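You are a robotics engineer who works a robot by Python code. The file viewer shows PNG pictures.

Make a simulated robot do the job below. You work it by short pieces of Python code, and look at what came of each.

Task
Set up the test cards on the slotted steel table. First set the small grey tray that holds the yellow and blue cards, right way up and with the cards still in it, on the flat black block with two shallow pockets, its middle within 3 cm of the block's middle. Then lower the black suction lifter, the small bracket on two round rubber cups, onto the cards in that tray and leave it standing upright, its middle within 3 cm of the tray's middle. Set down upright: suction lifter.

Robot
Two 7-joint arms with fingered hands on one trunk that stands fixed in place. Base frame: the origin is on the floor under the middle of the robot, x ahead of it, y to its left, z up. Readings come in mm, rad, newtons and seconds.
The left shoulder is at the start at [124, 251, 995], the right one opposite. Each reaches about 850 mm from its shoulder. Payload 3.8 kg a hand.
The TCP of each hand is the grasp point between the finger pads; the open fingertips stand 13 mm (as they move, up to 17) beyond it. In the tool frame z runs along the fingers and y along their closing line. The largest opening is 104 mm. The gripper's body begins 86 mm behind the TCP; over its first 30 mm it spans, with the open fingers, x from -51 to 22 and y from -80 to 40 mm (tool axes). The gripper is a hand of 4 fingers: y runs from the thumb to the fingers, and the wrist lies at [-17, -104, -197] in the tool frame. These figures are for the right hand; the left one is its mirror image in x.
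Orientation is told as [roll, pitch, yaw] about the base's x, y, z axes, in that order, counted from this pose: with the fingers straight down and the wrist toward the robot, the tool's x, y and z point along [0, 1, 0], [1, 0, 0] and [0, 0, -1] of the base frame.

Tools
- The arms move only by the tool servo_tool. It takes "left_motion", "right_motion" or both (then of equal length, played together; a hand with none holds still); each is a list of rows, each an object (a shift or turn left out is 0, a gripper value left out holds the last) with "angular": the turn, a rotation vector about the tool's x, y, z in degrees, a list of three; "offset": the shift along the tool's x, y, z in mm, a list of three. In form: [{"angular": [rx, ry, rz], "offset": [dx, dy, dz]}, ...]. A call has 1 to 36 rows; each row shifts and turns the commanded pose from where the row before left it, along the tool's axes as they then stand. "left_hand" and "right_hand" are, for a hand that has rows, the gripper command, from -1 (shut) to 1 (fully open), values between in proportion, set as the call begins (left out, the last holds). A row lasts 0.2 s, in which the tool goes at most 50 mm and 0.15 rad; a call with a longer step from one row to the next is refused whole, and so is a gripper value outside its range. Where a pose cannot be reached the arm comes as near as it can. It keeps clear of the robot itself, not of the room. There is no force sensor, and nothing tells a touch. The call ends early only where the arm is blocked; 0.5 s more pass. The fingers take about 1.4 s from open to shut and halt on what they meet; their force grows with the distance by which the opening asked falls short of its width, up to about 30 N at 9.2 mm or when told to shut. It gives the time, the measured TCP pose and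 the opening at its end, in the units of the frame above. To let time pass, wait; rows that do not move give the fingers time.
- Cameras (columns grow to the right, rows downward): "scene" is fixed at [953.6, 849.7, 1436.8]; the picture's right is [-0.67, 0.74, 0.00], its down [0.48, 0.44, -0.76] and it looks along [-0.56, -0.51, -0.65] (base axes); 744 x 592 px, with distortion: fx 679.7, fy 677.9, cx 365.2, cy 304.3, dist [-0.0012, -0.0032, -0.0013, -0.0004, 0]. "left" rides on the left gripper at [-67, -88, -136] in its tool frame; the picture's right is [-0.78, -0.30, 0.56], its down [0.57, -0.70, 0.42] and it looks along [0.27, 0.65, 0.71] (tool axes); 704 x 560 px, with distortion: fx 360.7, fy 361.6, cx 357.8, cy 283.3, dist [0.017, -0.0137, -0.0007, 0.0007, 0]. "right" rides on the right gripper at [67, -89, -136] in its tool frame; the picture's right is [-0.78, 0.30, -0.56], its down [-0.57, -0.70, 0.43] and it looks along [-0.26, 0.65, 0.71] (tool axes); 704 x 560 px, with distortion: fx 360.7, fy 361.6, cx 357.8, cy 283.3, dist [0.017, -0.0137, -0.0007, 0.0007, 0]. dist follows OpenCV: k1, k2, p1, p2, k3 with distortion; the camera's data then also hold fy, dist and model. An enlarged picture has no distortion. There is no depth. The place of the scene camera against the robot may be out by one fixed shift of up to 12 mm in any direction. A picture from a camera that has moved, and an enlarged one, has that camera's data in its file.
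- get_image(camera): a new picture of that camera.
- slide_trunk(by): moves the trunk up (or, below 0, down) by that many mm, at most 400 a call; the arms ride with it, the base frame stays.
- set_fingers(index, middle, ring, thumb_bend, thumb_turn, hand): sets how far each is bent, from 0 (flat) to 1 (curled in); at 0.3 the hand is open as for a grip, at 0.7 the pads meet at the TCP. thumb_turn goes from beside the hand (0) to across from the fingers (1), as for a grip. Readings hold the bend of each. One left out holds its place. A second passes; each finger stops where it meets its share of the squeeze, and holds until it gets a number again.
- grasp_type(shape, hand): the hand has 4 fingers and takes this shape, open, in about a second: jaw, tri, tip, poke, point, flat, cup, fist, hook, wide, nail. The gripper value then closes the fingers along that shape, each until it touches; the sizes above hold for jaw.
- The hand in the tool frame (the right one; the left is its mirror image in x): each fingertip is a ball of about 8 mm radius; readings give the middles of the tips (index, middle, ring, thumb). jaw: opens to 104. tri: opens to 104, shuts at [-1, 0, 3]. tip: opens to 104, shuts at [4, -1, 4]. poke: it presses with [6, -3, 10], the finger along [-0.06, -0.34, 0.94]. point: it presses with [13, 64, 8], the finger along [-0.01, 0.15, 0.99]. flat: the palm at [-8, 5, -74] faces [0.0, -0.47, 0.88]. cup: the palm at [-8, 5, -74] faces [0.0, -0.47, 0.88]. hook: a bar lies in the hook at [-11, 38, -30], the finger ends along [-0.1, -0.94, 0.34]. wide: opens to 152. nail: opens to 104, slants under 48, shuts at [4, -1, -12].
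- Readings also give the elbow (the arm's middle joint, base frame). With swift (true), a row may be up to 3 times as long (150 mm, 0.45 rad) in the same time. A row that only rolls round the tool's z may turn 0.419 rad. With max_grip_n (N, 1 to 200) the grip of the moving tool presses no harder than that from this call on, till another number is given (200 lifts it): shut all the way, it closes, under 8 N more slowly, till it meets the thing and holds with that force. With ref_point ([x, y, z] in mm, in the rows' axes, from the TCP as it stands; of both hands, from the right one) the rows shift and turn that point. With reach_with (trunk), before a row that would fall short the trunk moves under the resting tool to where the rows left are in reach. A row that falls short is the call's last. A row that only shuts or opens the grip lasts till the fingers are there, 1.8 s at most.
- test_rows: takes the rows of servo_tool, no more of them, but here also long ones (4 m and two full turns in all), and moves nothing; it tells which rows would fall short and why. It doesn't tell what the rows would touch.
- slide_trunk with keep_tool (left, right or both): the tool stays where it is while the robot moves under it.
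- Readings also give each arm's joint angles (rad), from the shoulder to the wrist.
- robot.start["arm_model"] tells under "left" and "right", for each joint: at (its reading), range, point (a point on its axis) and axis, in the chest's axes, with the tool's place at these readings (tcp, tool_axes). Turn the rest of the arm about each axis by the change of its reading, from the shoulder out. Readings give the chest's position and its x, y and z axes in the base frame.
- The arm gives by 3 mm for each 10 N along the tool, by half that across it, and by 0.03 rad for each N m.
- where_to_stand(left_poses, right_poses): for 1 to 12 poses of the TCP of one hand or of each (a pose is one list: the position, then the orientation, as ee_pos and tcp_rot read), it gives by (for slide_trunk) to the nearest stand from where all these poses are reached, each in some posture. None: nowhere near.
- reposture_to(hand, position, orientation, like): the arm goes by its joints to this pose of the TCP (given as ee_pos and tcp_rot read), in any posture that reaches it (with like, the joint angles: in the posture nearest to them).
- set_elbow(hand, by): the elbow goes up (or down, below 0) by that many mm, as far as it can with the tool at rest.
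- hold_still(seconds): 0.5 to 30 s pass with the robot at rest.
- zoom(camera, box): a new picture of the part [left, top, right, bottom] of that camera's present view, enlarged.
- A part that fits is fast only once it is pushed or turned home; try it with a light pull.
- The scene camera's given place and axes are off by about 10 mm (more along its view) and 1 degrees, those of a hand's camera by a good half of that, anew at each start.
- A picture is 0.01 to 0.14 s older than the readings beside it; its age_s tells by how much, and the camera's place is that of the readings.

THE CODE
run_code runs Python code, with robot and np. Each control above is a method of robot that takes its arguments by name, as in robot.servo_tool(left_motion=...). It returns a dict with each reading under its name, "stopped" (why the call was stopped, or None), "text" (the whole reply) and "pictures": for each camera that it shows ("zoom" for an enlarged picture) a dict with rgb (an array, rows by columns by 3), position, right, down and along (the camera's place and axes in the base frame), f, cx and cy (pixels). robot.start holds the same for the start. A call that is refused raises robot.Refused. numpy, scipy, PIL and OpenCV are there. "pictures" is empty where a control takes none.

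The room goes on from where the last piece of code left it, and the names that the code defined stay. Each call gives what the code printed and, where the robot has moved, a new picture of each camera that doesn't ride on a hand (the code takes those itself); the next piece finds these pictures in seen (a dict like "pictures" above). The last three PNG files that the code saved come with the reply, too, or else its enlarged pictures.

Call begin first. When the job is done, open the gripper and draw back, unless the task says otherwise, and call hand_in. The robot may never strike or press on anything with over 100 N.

Request:
begin()

```text
The code runs in /workdir/runs/start0.
time_s: 0.0
left_ee_pos: [371.4, 467.8, 996.5]
left_tcp_rot: [-0.001, 0.003, 0.001]
left_width: 103.6
left_shape: jaw
left_bend: [0.3, 0.3, 0.3, 0.3, 0.98]
left_fingertips: [[-12.2, 58.9, 2.1], [11.2, 60.5, 4.0], [35.0, 59.9, -0.2], [0.5, -60.2, 0.4]]
left_joint angles: [0.291, 1.316, 1.063, 2.19, 1.637, -2.018, 0.438]
left_elbow: [138.4, 570.5, 938.9]
right_ee_pos: [423.3, 84.9, 1059.0]
right_tcp_rot: [-0.001, 0.002, -0.001]
right_width: 103.8
right_shape: jaw
right_bend: [0.3, 0.3, 0.3, 0.3, 0.98]
right_fingertips: [[11.5, 58.6, 2.1], [-10.6, 60.3, 4.0], [-35.0, 58.6, 0.5], [-0.2, -59.7, 1.5]]
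right_joint angles: [2.402, -0.044, -1.18, 1.702, -1.625, 1.974, -1.426]
right_elbow: [392.3, -211.8, 1170.3]
trunk travel left (down, up): [-150.0, 606.0]
chest position: [110.2, 1.2, 999.2]
chest axes: [[0.9591, -0.0001, -0.2832], [-0.0004, 1.0, -0.0018], [0.2832, 0.0019, 0.9591]]
at 0 s; pictures: scene
```

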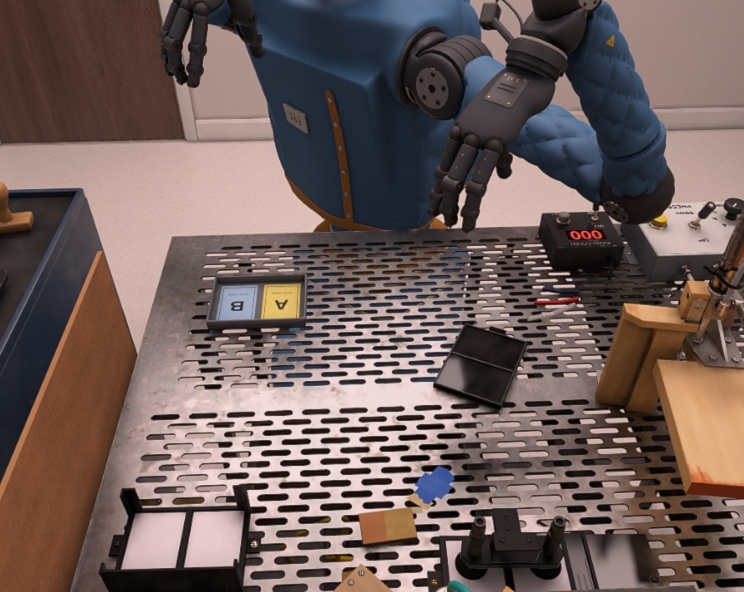

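```python
from PIL import Image
print(robot.start.keys())
for k,v in robot.start.items():
    if k not in('pictures','text'): print(k,v)
p=robot.start['pictures']['scene']
print({k:v for k,v in p.items() if k!='rgb'})
l=robot.get_image(camera='left'); r=robot.get_image(camera='right')
Image.fromarray(l['pictures']['left']['rgb']).save('l.png')
Image.fromarray(r['pictures']['right']['rgb']).save('r.png')
print({k:v for k,v in l['pictures']['left'].items() if k!='rgb'})
z=robot.zoom(camera='scene',box=[400,440,680,592])
Image.fromarray(z['pictures']['zoom']['rgb']).save('z.png')
```

```text
dict_keys(['stopped', 'text', 'time_s', 'left_ee_pos', 'left_tcp_rot', 'left_width', 'left_shape', 'left_bend', 'left_fingertips', 'left_joint angles', 'left_elbow', 'right_ee_pos', 'right_tcp_rot', 'right_width', 'right_shape', 'right_bend', 'right_fingertips', 'right_joint angles', 'right_elbow', 'trunk travel left (down, up)', 'chest position', 'chest axes', 'pictures', 'arm_model'])
stopped None
time_s 0.0
left_ee_pos [371.4, 467.8, 996.5]
left_tcp_rot [-0.001, 0.003, 0.001]
left_width 103.6
left_shape jaw
left_bend [0.3, 0.3, 0.3, 0.3, 0.98]
left_fingertips [[-12.2, 58.9, 2.1], [11.2, 60.5, 4.0], [35.0, 59.9, -0.2], [0.5, -60.2, 0.4]]
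left_joint angles [0.291, 1.316, 1.063, 2.19, 1.637, -2.018, 0.438]
left_elbow [138.4, 570.5, 938.9]
right_ee_pos [423.3, 84.9, 1059.0]
right_tcp_rot [-0.001, 0.002, -0.001]
right_width 103.8
right_shape jaw
right_bend [0.3, 0.3, 0.3, 0.3, 0.98]
right_fingertips [[11.5, 58.6, 2.1], [-10.6, 60.3, 4.0], [-35.0, 58.6, 0.5], [-0.2, -59.7, 1.5]]
right_joint angles [2.402, -0.044, -1.18, 1.702, -1.625, 1.974, -1.426]
right_elbow [392.3, -211.8, 1170.3]
trunk travel left (down, up) [-150.0, 606.0]
chest position [110.2, 1.2, 999.2]
chest axes [[0.9591, -0.0001, -0.2832], [-0.0004, 1.0, -0.0018], [0.2832, 0.0019, 0.9591]]
arm_model {'left': {'at': [0.29077, 1.31563, 1.06256, 2.19109, 1.63729, -2.0183, 0.43878], 'range': [[-1.15192, 2.96706], [-0.40143, 2.56563], [-2.56563, 2.56563], [0.03491, 2.51327], [-2.86234, 2.86234], [-2.00713, 2.00713], [-3.00197, 3.00197]], 'point': [[15.9, 179.8, 0.5], [15.8, 248.8, 0.6], [22.9, 342.5, -22.6], [45.8, 567.4, -48.6], [64.4, 557.9, 48.9], [92.1, 480.1, 233.6], [136.3, 480.2, 201.0]], 'axis': [[0.0005, -1.0, -0.0018], [0.9569, 0.0, 0.2905], [-0.0728, -0.9681, 0.2399], [0.9728, -0.122, -0.1971], [-0.1367, 0.3844, -0.913], [-0.2514, -0.9049, -0.3434], [-0.8047, -0.0018, 0.5937]], 'slides': [False, False, False, False, False, False, False], 'tcp': [248.3, 463.7, 75.0], 'tool_axes': [[-0.0009, 1.0, 0.0018], [0.9584, 0.0004, 0.2853], [0.2853, 0.002, -0.9584]]}, 'right': {'at': [2.4021, -0.04433, -1.17932, 1.70187, -1.6242, 1.97467, -1.42611], 'range': [[-1.15192, 2.96706], [-0.40143, 2.56563], [-2.56563, 2.56563], [0.03491, 2.51327], [-2.86234, 2.86234], [-2.00713, 2.00713], [-3.00197, 3.00197]], 'point': [[16.1, -183.4, -0.2], [16.1, -252.5, -0.3], [80.9, -248.3, 71.4], [223.0, -211.2, 245.2], [203.8, -119.8, 280.1], [123.7, 64.2, 306.1], [168.0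, 64.4, 273.5]], 'axis': [[0.0005, -1.0, -0.0018], [0.7414, 0.0016, -0.6711], [0.6704, 0.0434, 0.7407], [-0.6737, -0.3827, 0.6322], [-0.3959, 0.9093, 0.1285], [-0.5872, -0.143, -0.7967], [0.8048, 0.002, -0.5935]], 'slides': [False, False, False, False, False, False, False], 'tcp': [279.9, 81.5, 147.6], 'tool_axes': [[-0.0009, 1.0, 0.0022], [0.9584, 0.0003, 0.2856], [0.2856, 0.0023, -0.9584]]}}
{'position': array([ 953.6,  849.7, 1436.8]), 'right': array([-0.67  ,  0.7424,  0.    ]), 'down': array([ 0.4841,  0.4369, -0.7582]), 'along': array([-0.5628, -0.508 , -0.6521]), 'f': 679.7, 'cx': 365.2, 'cy': 304.3, 'fy': 677.9, 'dist': array([-0.0012, -0.0032, -0.0013, -0.0004,  0.    ]), 'model': 'radial', 'age_s': 0.039}
{'position': array([ 283.9,  400.3, 1132.8]), 'right': array([-0.2973, -0.7771, -0.5548]), 'down': array([-0.7018,  0.5718, -0.4248]), 'along': array([ 0.6474,  0.2631, -0.7153]), 'f': 360.7, 'cx': 357.8, 'cy': 283.3, 'fy': 361.6, 'dist': array([ 0.017 , -0.0137, -0.0007,  0.0007,  0.    ]), 'model': 'radial', 'age_s': 0.033}
at 0 s; pictures: l.png, r.png, z.png
```

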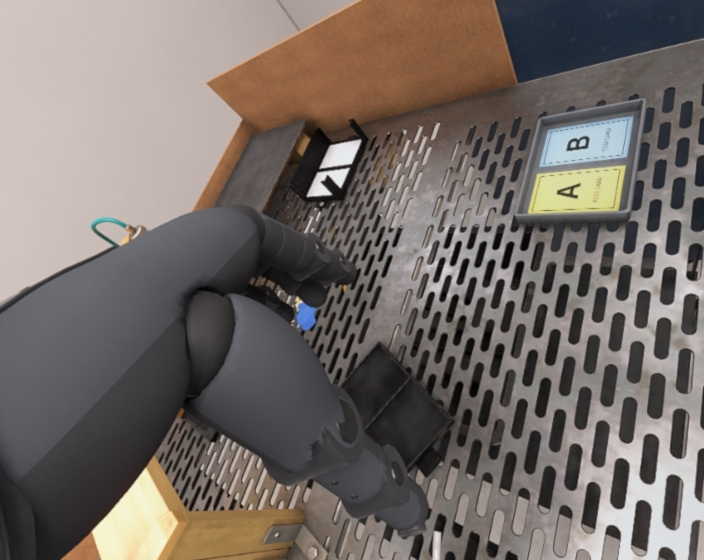

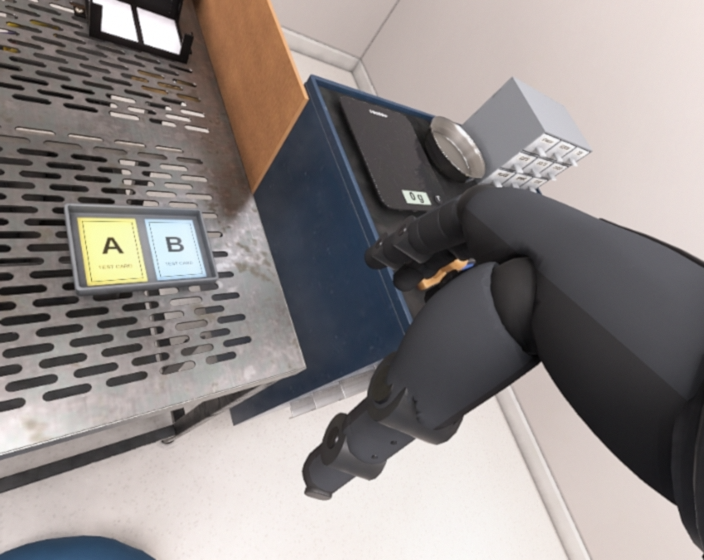

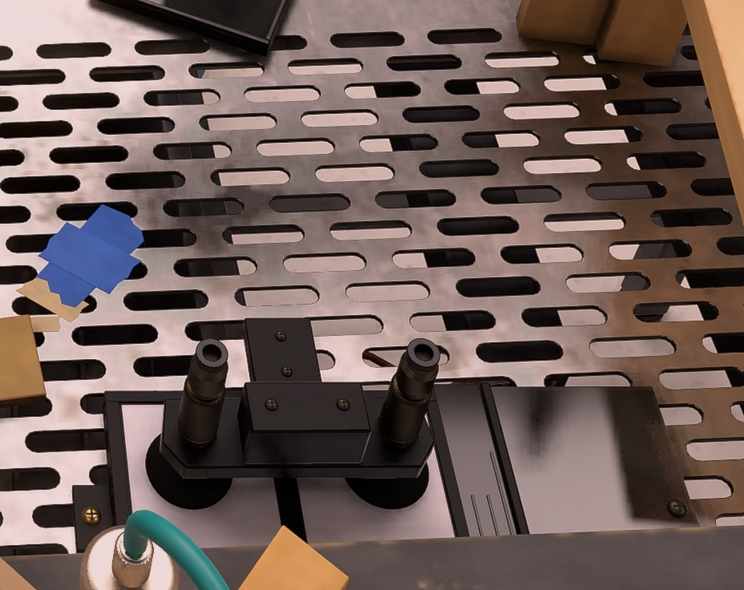

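```python
import cv2
from scipy.spatial.transform import Rotation as Rot
np.set_printoptions(precision=3,suppress=True)
def ray(p,u,v):
    K=np.array([[p['f'],0,p['cx']],[0,p.get('fy',p['f']),p['cy']],[0,0,1.]])
    d=p.get('dist',None)
    d=np.zeros(5) if d is None else np.array(d,float)
    x,y=cv2.undistortPoints(np.array([[[u,v]]],float),K,d)[0,0]
    r=x*np.array(p['right'])+y*np.array(p['down'])+np.array(p['along'])
    return np.array(p['position'],float),r/np.linalg.norm(r)
def onz(p,u,v,z):
    o,r=ray(p,u,v); return o+r*(z-o[2])/r[2]
def tri(*obs):
    A=np.zeros((3,3));b=np.zeros(3);rs=[]
    for p,u,v in obs:
        o,r=ray(p,u,v);M=np.eye(3)-np.outer(r,r);A+=M;b+=M@o;rs.append((o,M))
    X=np.linalg.solve(A,b)
    return X,[round(float(np.linalg.norm(M@(X-o))),1) for o,M in rs]
def proj(p,X):
    d=np.array(X,float)-p['position'];c=np.array([d@p['right'],d@p['down'],d@p['along']])
    K=np.array([[p['f'],0,p['cx']],[0,p.get('fy',p['f']),p['cy']],[0,0,1.]])
    ds=p.get('dist',None); ds=np.zeros(5) if ds is None else np.array(ds,float)
    return cv2.projectPoints(c[None],np.zeros(3),np.zeros(3),K,ds)[0][0,0]
def save(p,n): Image.fromarray(p['rgb']).save(n)
def zoom(cam,box,n):
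    p=robot.zoom(camera=cam,box=box)['pictures']['zoom'];save(p,n);return p
def pic(cam,n):
    p=robot.get_image(camera=cam)['pictures'][cam];save(p,n);return p
S0=robot.start['pictures']['scene'];L0=l['pictures']['left'];R0=r['pictures']['right'];Zl=z['pictures']['zoom']
Zt=zoom('scene',[190,245,330,356],'a.png')
Zb=zoom('scene',[410,305,560,424],'b.png')
ZtR=zoom('right',[50,170,240,321],'c.png')
print({k:v for k,v in Zt.items() if k!='rgb'})
```

```text
{'position': array([ 953.6,  849.7, 1436.8]), 'right': array([-0.67 ,  0.742,  0.   ]), 'down': array([ 0.484,  0.437, -0.758]), 'along': array([-0.563, -0.508, -0.652]), 'f': 3603.9, 'cx': 929.7, 'cy': 314.9, 'age_s': 0.039}
at 0 s; pictures: a.png, b.png, c.png
```

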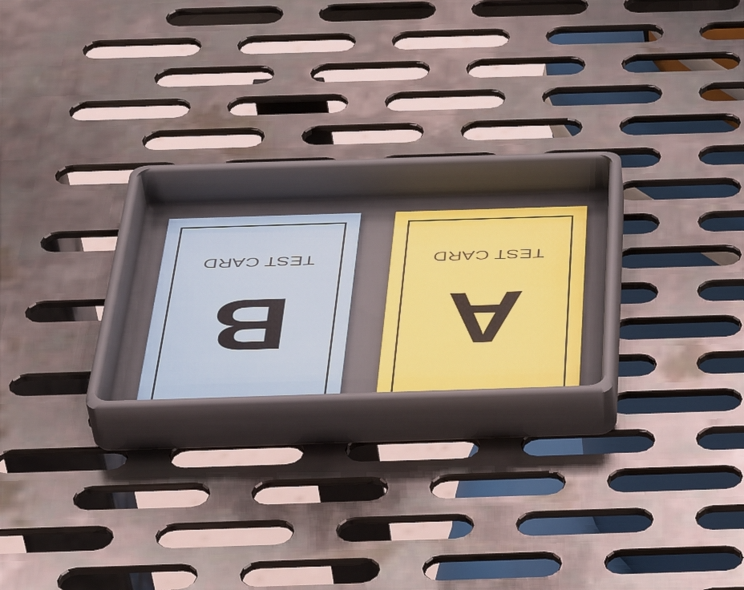

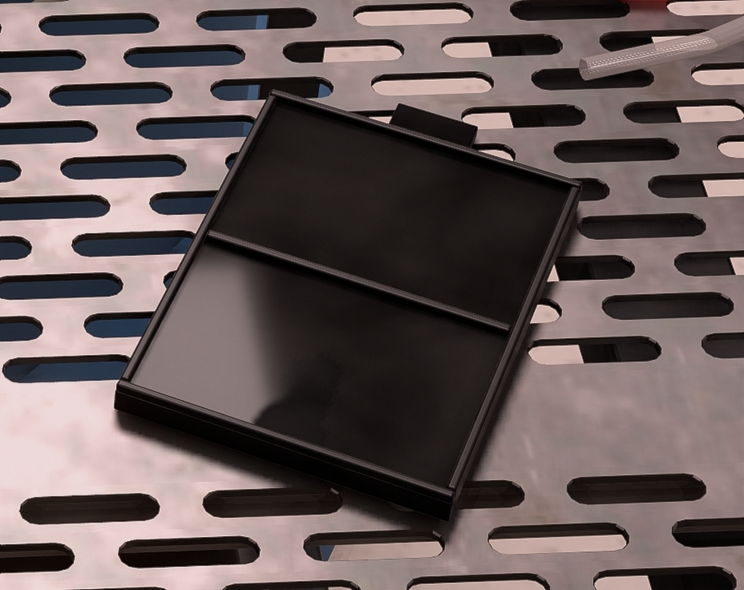

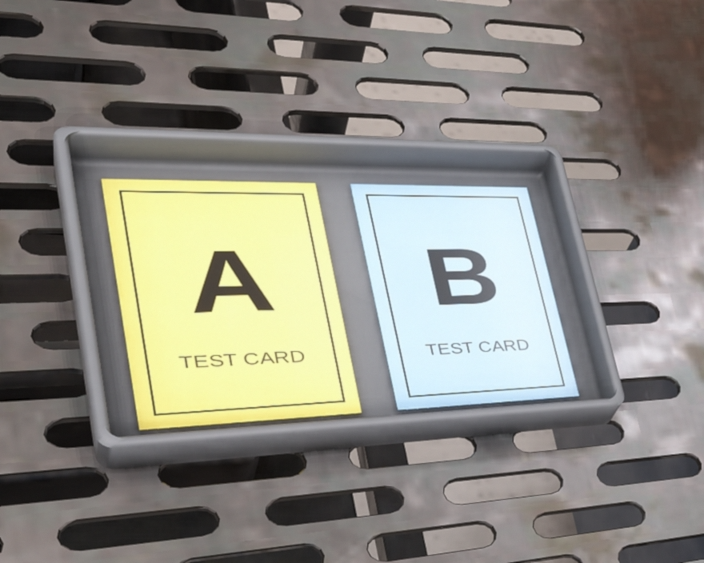

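```python
ZtL=zoom('left',[490,80,680,231],'a.png')
ZbL=zoom('left',[320,330,490,490],'b.png')
# card corners  (yellow: far-left, far-right, near-right, near-left; blue the same) 
print(tri((ZtR,137,430),(Zt,588,206)))
print(tri((ZtR,361,413),(Zt,396,211)))
print(tri((ZtR,397,410),(Zt,361,213)))
print(tri((ZtR,579,396),(Zt,169,218)))
```

```text
(array([462.944, 264.087, 825.141]), [13.7, 13.7])
(array([497.487, 228.47 , 826.415]), [11.8, 11.8])
(array([503.886, 222.191, 826.367]), [11.4, 11.4])
(array([538.434, 187.135, 827.227]), [9.5, 9.5])
at 0 s; pictures: a.png, b.png
```

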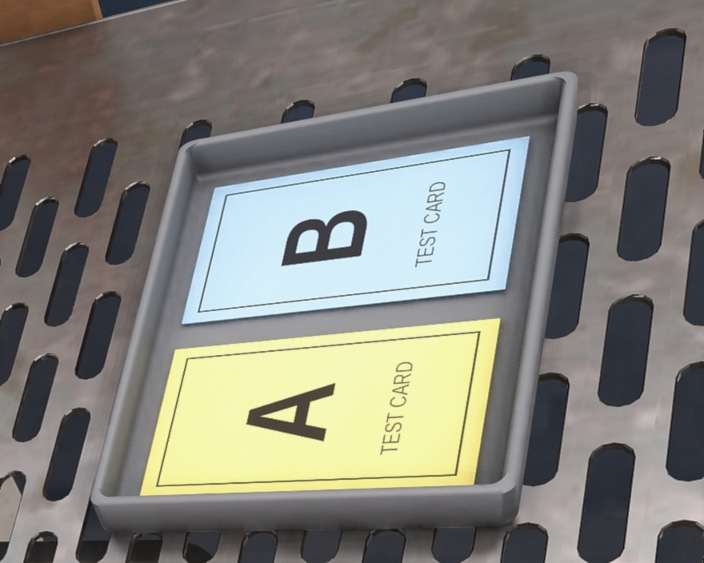

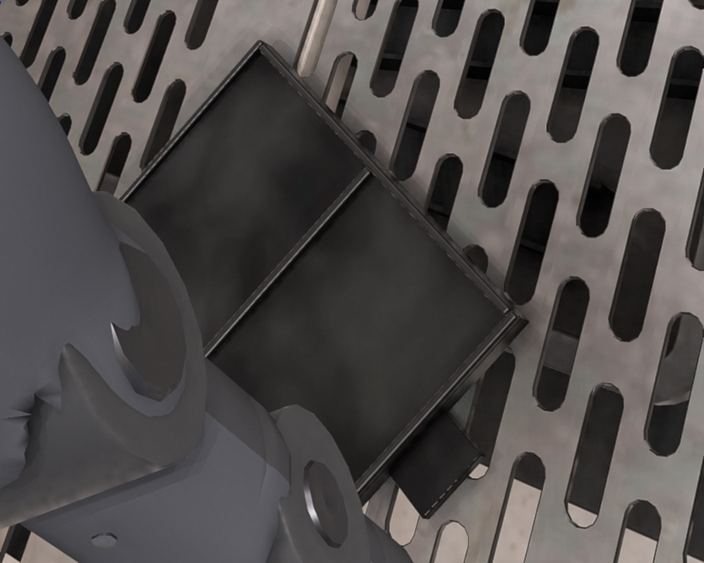

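```python
pts={
'Yfl':[(ZtR,101,179)],
'Yfr':[(ZtR,316,183),(ZtL,174,349)],
'Ynr':[(ZtR,361,413),(ZtL,500,318),(Zt,396,211)],
'Bfl':[(ZtR,350,184),(ZtL,182,324)],
'Bfr':[(ZtR,527,187),(ZtL,214,187)],
'Bnl':[(ZtR,397,410),(ZtL,505,290),(Zt,361,213)],
'Bnr':[(ZtR,579,396),(ZtL,529,136),(Zt,169,218)],
'rim_fl':[(ZtR,61,133),(ZtL,98,497),(Zt,611,389)],
'rim_fr':[(ZtR,556,149),(ZtL,186,146),(Zt,94,401)],
'rim_nr':[(ZtR,617,400),(ZtL,570,77),(Zt,137,170)],
'rim_nl':[(ZtR,104,440),(ZtL,513,486),(Zt,615,157)],
'blk1':[(ZbL,261,42),(Zb,118,383)],
'blk2':[(ZbL,526,321),(Zb,273,91)],
'blkmid':[(ZbL,370,173),(Zb,207,236)],
}
for k,o in pts.items():
    if len(o)>1:
        print(k,'LR' ,tri(*o[:2]), 'all',tri(*o), 'LS', tri(*o[1:]) if len(o)>2 else '')
```

```text
Yfr LR (array([577.422, 282.376, 784.592]), [4.7, 4.7]) all (array([577.422, 282.376, 784.592]), [4.7, 4.7]) LS 
Ynr LR (array([520.308, 226.34 , 785.639]), [4.9, 4.9]) all (array([497.321, 232.762, 820.772]), [16.0, 10.2, 9.5]) LS (array([490.672, 242.349, 825.114]), [3.4, 3.4])
Bfl LR (array([583.524, 275.592, 784.927]), [4.8, 4.8]) all (array([583.524, 275.592, 784.927]), [4.8, 4.8]) LS 
Bfr LR (array([621.316, 238.403, 785.106]), [4.6, 4.6]) all (array([621.316, 238.403, 785.106]), [4.6, 4.6]) LS 
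Bnl LR (array([527.076, 219.686, 785.387]), [5.0, 5.0]) all (array([503.696, 226.439, 820.475]), [15.8, 10.5, 9.1]) LS (array([497.113, 235.814, 824.398]), [3.8, 3.8])
Bnr LR (array([564.869, 182.405, 785.199]), [4.8, 4.8]) all (array([538.687, 191.411, 820.627]), [14.4, 11.6, 7.6]) LS (array([532.83 , 200.31 , 823.202]), [5.4, 5.4])
rim_fl LR (array([538.467, 330.037, 797.396]), [4.6, 4.6]) all (array([514.699, 329.9  , 828.013]), [17.0, 6.5, 11.9]) LS (array([506.636, 337.415, 832.159]), [0.8, 0.8])
rim_fr LR (array([632.971, 238.052, 796.031]), [4.9, 4.9]) all (array([602.011, 242.269, 828.64 ]), [14.2, 10.9, 7.0]) LS (array([595.72 , 249.664, 829.981]), [4.6, 4.6])
rim_nr LR (array([564.121, 171.783, 797.044]), [5.0, 5.0]) all (array([538.548, 181.2  , 831.187]), [13.8, 12.0, 7.2]) LS (array([532.879, 189.654, 833.218]), [6.1, 6.1])
rim_nl LR (array([470.333, 263.385, 799.453]), [5.7, 5.7]) all (array([451.869, 267.955, 831.335]), [17.4, 8.1, 11.6]) LS (array([444.427, 277.35 , 837.015]), [1.1, 1.1])
blk1 LR (array([477.86 , 524.526, 819.972]), [6.8, 6.8]) all (array([477.86 , 524.526, 819.972]), [6.8, 6.8]) LS 
blk2 LR (array([369.74 , 490.467, 823.824]), [9.2, 9.2]) all (array([369.74 , 490.467, 823.824]), [9.2, 9.2]) LS 
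blkmid LR (array([423.409, 510.292, 821.492]), [7.6, 7.6]) all (array([423.409, 510.292, 821.492]), [7.6, 7.6]) LS
at 0 s; pictures: none, as the robot has not moved
```

```python
for n,(u,v) in dict(tray=(258,303),blk=(481,368),lifter=(510,570),post1=(598,400),post2=(655,412),counter=(580,262),tablec=(173,237),cardholder=(185,560),eraser=(388,528),tape=(435,485),red=(557,301)).items():
    print(n,onz(S0,u,v,810))
RT0=np.array([[0,1,0],[1,0,0],[0,0,-1.]]).T
def Rof(rpy): return Rot.from_euler('xyz',rpy).as_matrix()@RT0
def rpyof(R): return Rot.from_matrix(R@RT0.T).as_euler('xyz')
state={'last':robot.start}
def cur(h):
    s=state['last'];return np.array(s[h+'_ee_pos'],float),Rof(s[h+'_tcp_rot'])
def rows_between(p0,Ra,p1,Rb,step=30,astep=0.1,n=None):
    rv=Rot.from_matrix(Ra.T@Rb).as_rotvec()
    if n is None: n=max(1,int(np.ceil(max(np.linalg.norm(p1-p0)/step,np.linalg.norm(rv)/astep))))
    rows=[];R=Ra.copy()
    for i in range(n):
        rows.append({'offset':[float(x) for x in R.T@((p1-p0)/n)],'angular':[float(x) for x in np.degrees(rv/n)]})
        R=R@Rot.from_rotvec(rv/n).as_matrix()
    return rows
def show(s,h):
    print(h,'pos',s[h+'_ee_pos'],'rpy',np.round(np.degrees(s[h+'_tcp_rot']),1),'w',s[h+'_width'],'elbow',s[h+'_elbow'],'j',s[h+'_joint angles'],'stop',s['stopped'])
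def move(h,p,rpy_deg=None,R=None,step=30,astep=0.1,test=False,**kw):
    p0,Ra=cur(h)
    Rb=R if R is not None else (Ra if rpy_deg is None else Rof(np.radians(rpy_deg)))
    rows=rows_between(p0,Ra,np.array(p,float),Rb,step,astep)
    if test:
        t=robot.test_rows(**{h+'_motion':rows});print(t['text']);return t
    for i in range(0,len(rows),36):
        s=robot.servo_tool(**{h+'_motion':rows[i:i+36]},**kw);state['last']=s
        if s['stopped']: break
    show(s,h);return s
move('left',[400,400,1060],[0,0,45],test=True)
print(robot.where_to_stand(left_poses=[[530,250,830,0,0,0.785],[410,550,840,0,0,1.87],[600,700,860,0,0,0.785]])['text'])
```

```text
tray [512.345 246.768 810.   ]
blk [406.461 554.797 810.   ]
lifter [613.358 732.306 810.   ]
post1 [355.969 691.504 810.   ]
post2 [327.759 751.221 810.   ]
counter [119.672 538.304 810.   ]
tablec [495.762  22.788 810.   ]
cardholder [818.661 489.18  810.   ]
eraser [658.25  614.547 810.   ]
tape [585.003 618.587 810.   ]
red [224.57  559.253 810.   ]
every row is in reach
left fingertips at the last pose, as now bent (base frame): [[450.0, 432.0, 1059.0], [434.0, 449.0, 1058.0], [417.0, 466.0, 1062.0], [357.0, 356.0, 1061.0]]
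by: -100.0
at 0 s; pictures: scene
```

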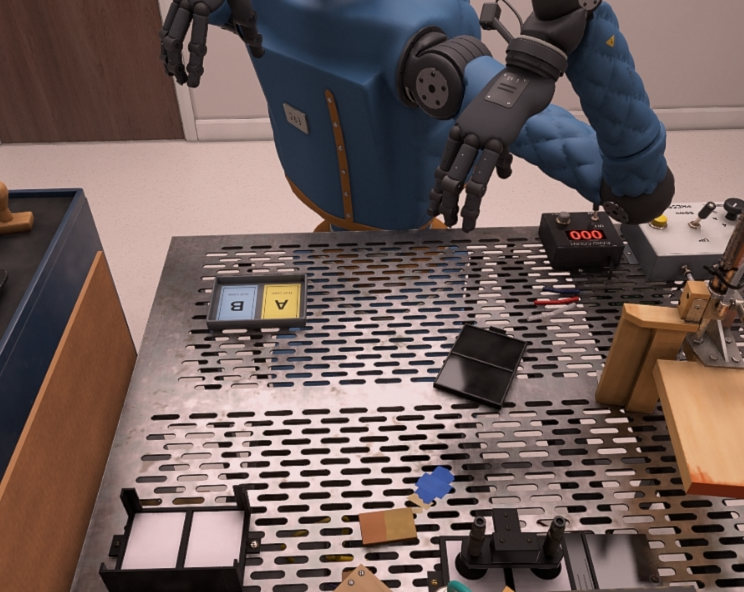

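```python
s=move('left',[400,440,1070],[0,0,30])
L1=pic('left','a.png')
Z=zoom('scene',[520,130,744,420],'b.png')
```

```text
left pos [399.7, 439.3, 1069.6] rpy [-0.2  0.1 30. ] w 103.6 elbow [142.1, 566.8, 1071.1] j [0.264, 1.737, 0.981, 2.117, 1.635, -1.998, 1.056] stop None
at 2 s; pictures: scene, a.png, b.png
```

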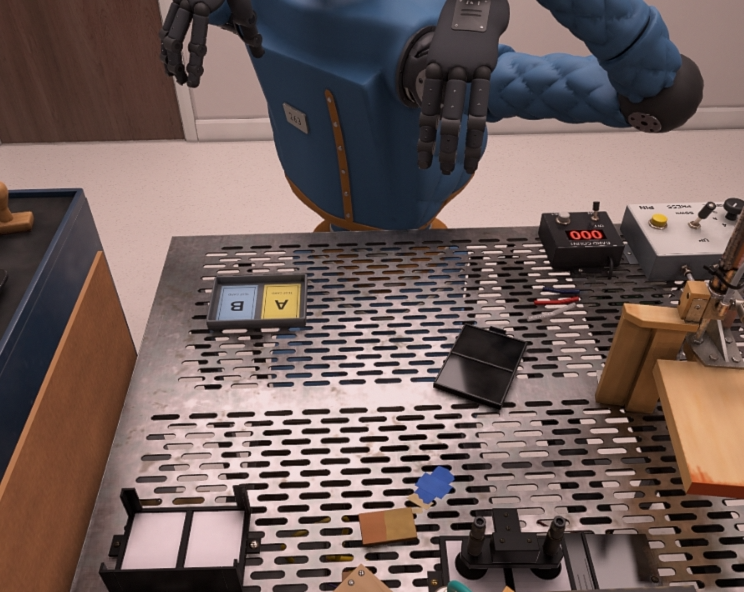

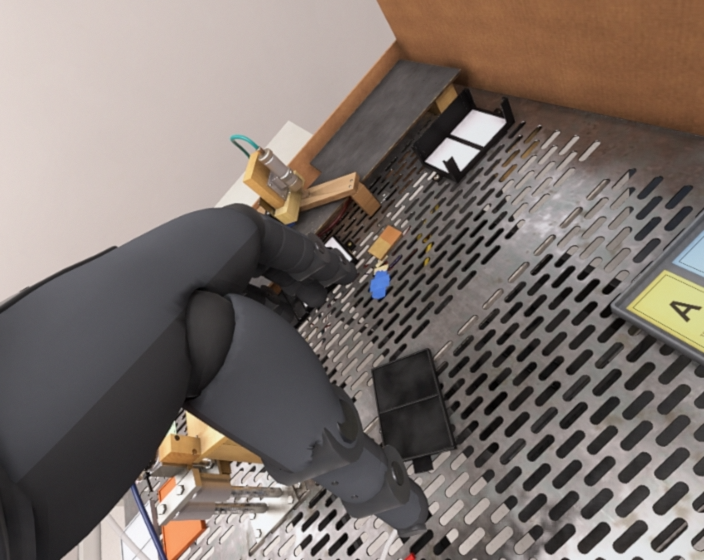

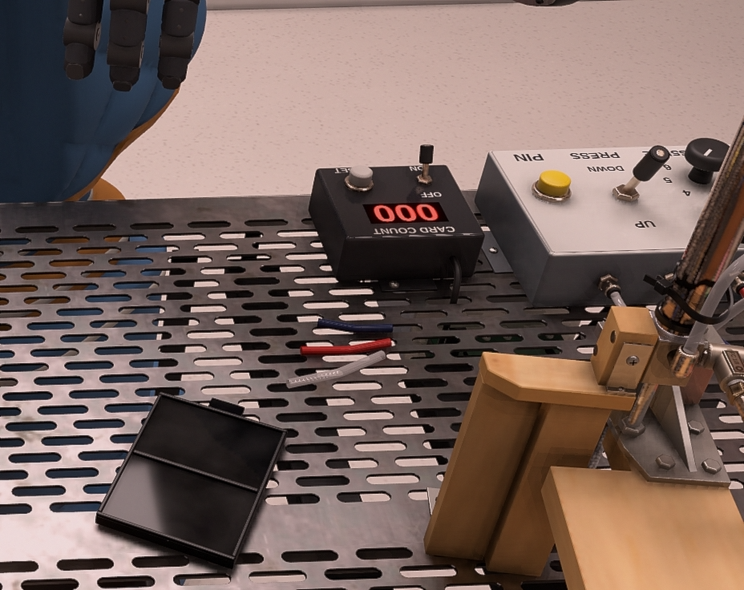

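```python
views={'L0':(L0,robot.start),'L1':(L1,s)}
move('left',[450,500,1070],[0,0,70],test=True)
s=move('left',[450,500,1070],[0,0,70])
L2=pic('left','a.png');views['L2']=(L2,s)
```

```text
every row is in reach
left fingertips at the last pose, as now bent (base frame): [[481.0, 551.0, 1070.0], [460.0, 559.0, 1069.0], [437.0, 568.0, 1073.0], [429.0, 443.0, 1072.0]]
left pos [450.0, 499.1, 1072.1] rpy [-0.1 -0.2 70. ] w 103.6 elbow [146.9, 528.6, 1157.7] j [0.311, 2.056, 0.548, 1.871, 1.548, -1.948, 1.524] stop None
at 4 s; pictures: scene, a.png
```

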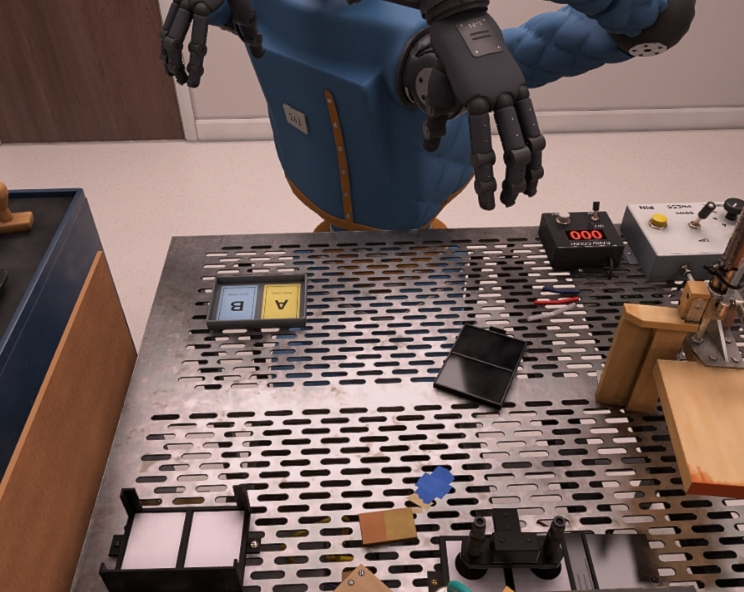

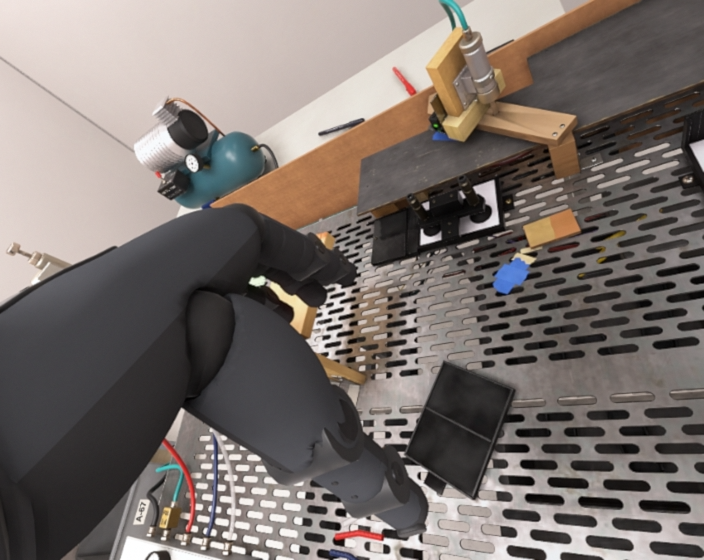

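```python
Z2l=zoom('left',[385,140,535,260],'a.png')
Z2b=zoom('left',[365,350,555,502],'b.png')
Z2w=zoom('left',[330,0,630,240],'c.png')
```

```text
at 4 s; pictures: a.png, b.png, c.png
```

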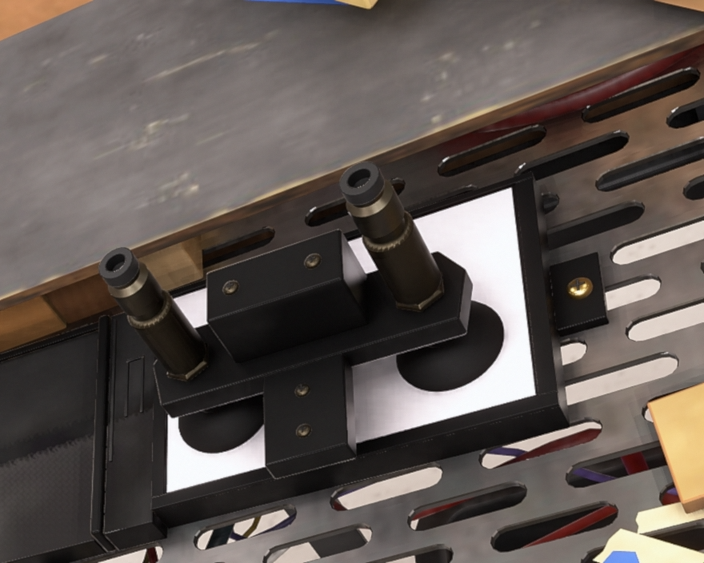

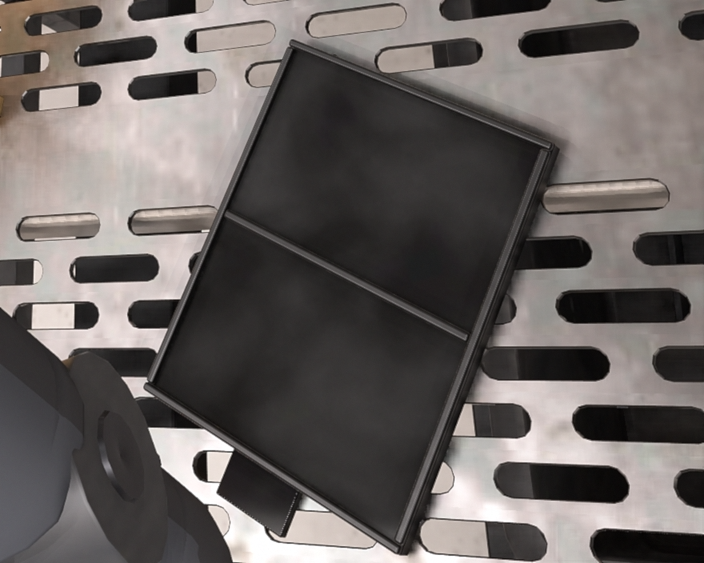

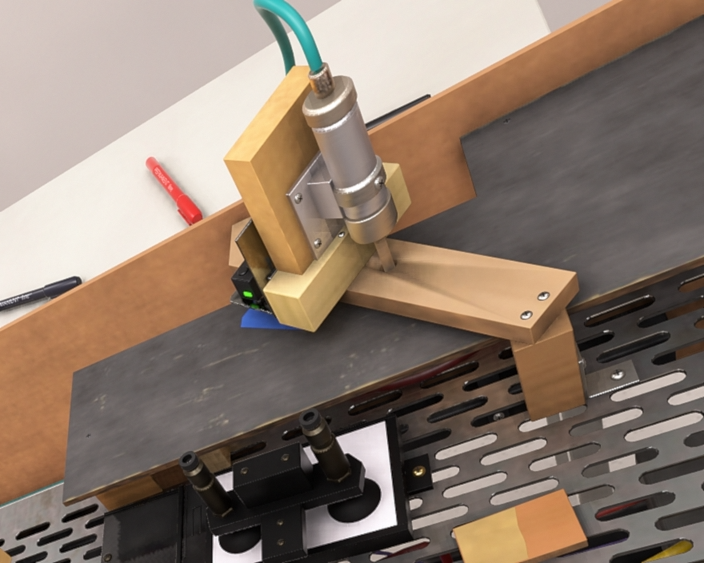

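```python
print(onz(R0,540,140,1000),onz(R0,310,80,830),onz(R0,303,100,900),onz(R0,253,190,800))
move('right',[370,-90,1070],[0,0,10],test=True)
s=move('right',[370,-90,1070],[0,0,10])
R1=pic('right','b.png');views['R1']=(R1,s)
move('left',[510,270,1000],[0,0,45],test=True)
s=move('left',[510,270,1000],[0,0,45])
L3=pic('left','a.png');views['L3']=(L3,s)
```

```text
[1125.999 -161.668 1000.   ] [1001.538  258.698  830.   ] [820.303 225.233 900.   ] [719.177 208.7   800.   ]
every row is in reach
right fingertips at the last pose, as now bent (base frame): [[425.0, -68.0, 1068.0], [430.0, -91.0, 1067.0], [434.0, -115.0, 1071.0], [310.0, -101.0, 1070.0]]
right pos [368.6, -91.0, 1068.1] rpy [ 0.  -0.1  9.9] w 103.6 elbow [333.2, -408.6, 1186.5] j [2.555, 0.583, -1.141, 2.215, -1.257, 1.799, -1.587] stop None
every row is in reach
left fingertips at the last pose, as now bent (base frame): [[560.0, 304.0, 998.0], [544.0, 321.0, 997.0], [528.0, 338.0, 1001.0], [468.0, 228.0, 1000.0]]
left pos [508.4, 273.7, 997.6] rpy [ 0.2  0.1 45. ] w 103.6 elbow [236.0, 446.8, 1226.0] j [-0.082, 2.428, 0.838, 2.103, 1.752, -1.546, 1.831] stop None
at 10 s; pictures: scene, b.png, a.png
```

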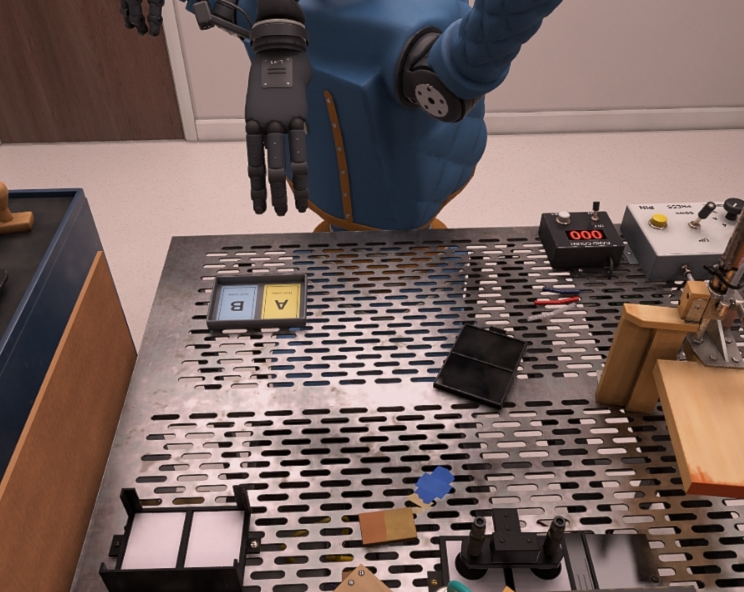

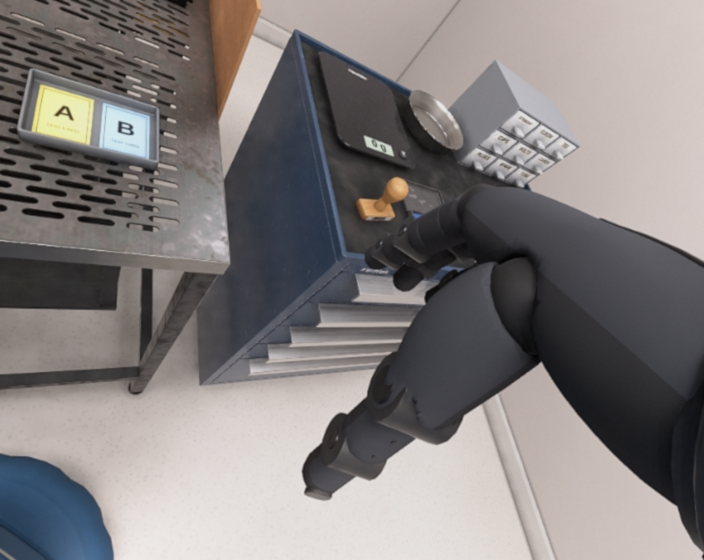

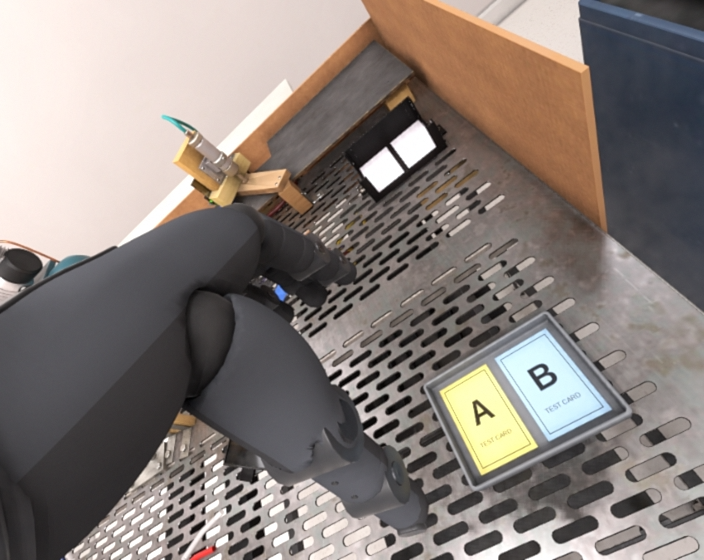

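```python
Z3t=zoom('left',[405,300,655,500],'a.png')
Z3h=zoom('left',[325,85,475,205],'b.png')
move('left',[470,330,980],[0,0,15],test=True)
s=move('left',[470,330,980],[0,0,15])
L4=pic('left','c.png');views['L4']=(L4,s)
```

```text
every row is in reach
left fingertips at the last pose, as now bent (base frame): [[532.0, 331.0, 980.0], [527.0, 353.0, 979.0], [520.0, 376.0, 983.0], [414.0, 311.0, 982.0]]
left pos [470.5, 327.0, 982.0] rpy [-0.3 -0.1 14.7] w 103.6 elbow [172.3, 543.2, 1121.4] j [0.059, 1.941, 0.801, 2.297, 1.607, -1.473, 1.21] stop None
at 12 s; pictures: scene, a.png, b.png, c.png
```

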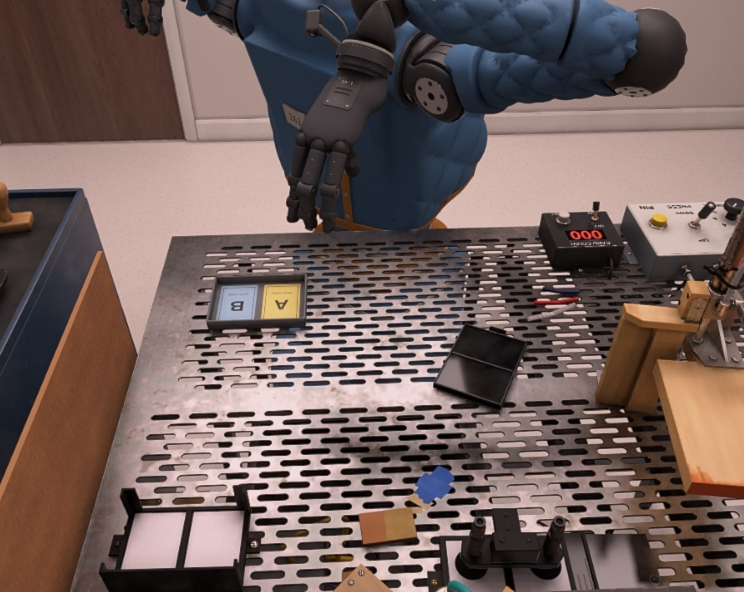

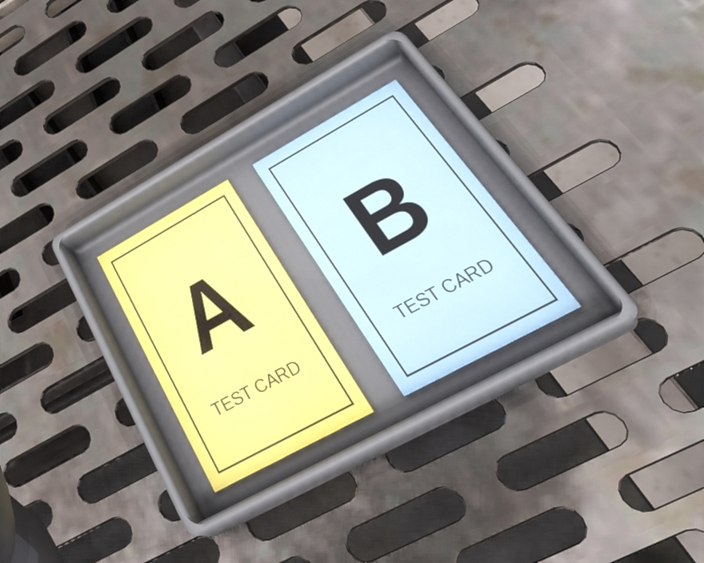

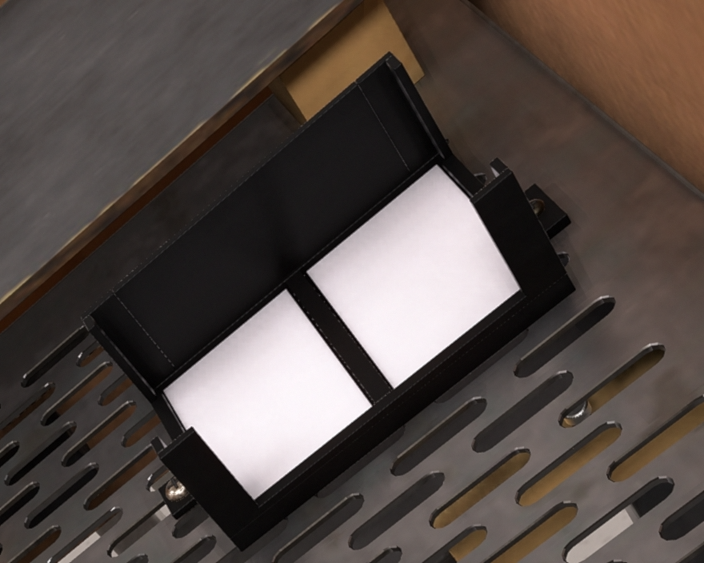

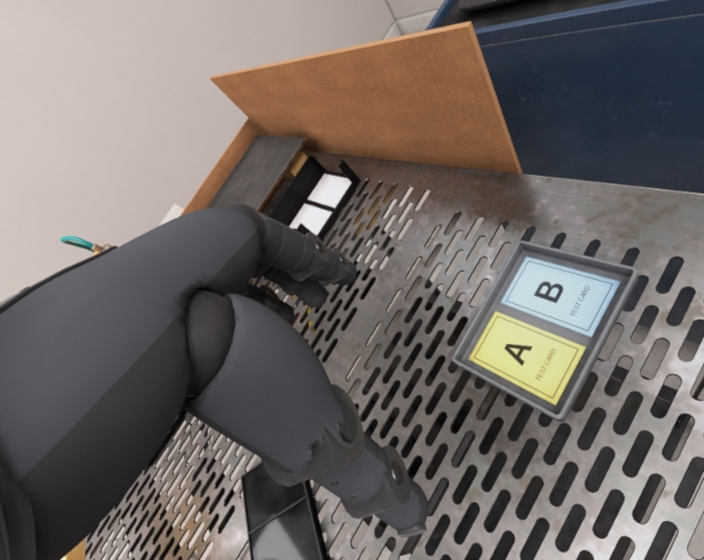

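```python
Z4t=zoom('left',[425,230,675,430],'a.png')
ZR1t=zoom('right',[0,45,180,189],'b.png')
Image.fromarray(L1['rgb']).crop((330,320,510,490)).resize((900,850),Image.BICUBIC).save('c.png')
print({k:v for k,v in Z4t.items() if k!='rgb'})
```

```text
{'position': array([ 401.9,  241.4, 1119.1]), 'right': array([-0.089, -0.829, -0.553]), 'down': array([-0.824,  0.373, -0.427]), 'along': array([ 0.56 ,  0.417, -0.716]), 'f': 1020.2, 'cx': -189.0, 'cy': 150.1, 'age_s': 0.049}
at 12 s; pictures: a.png, b.png, c.png
```

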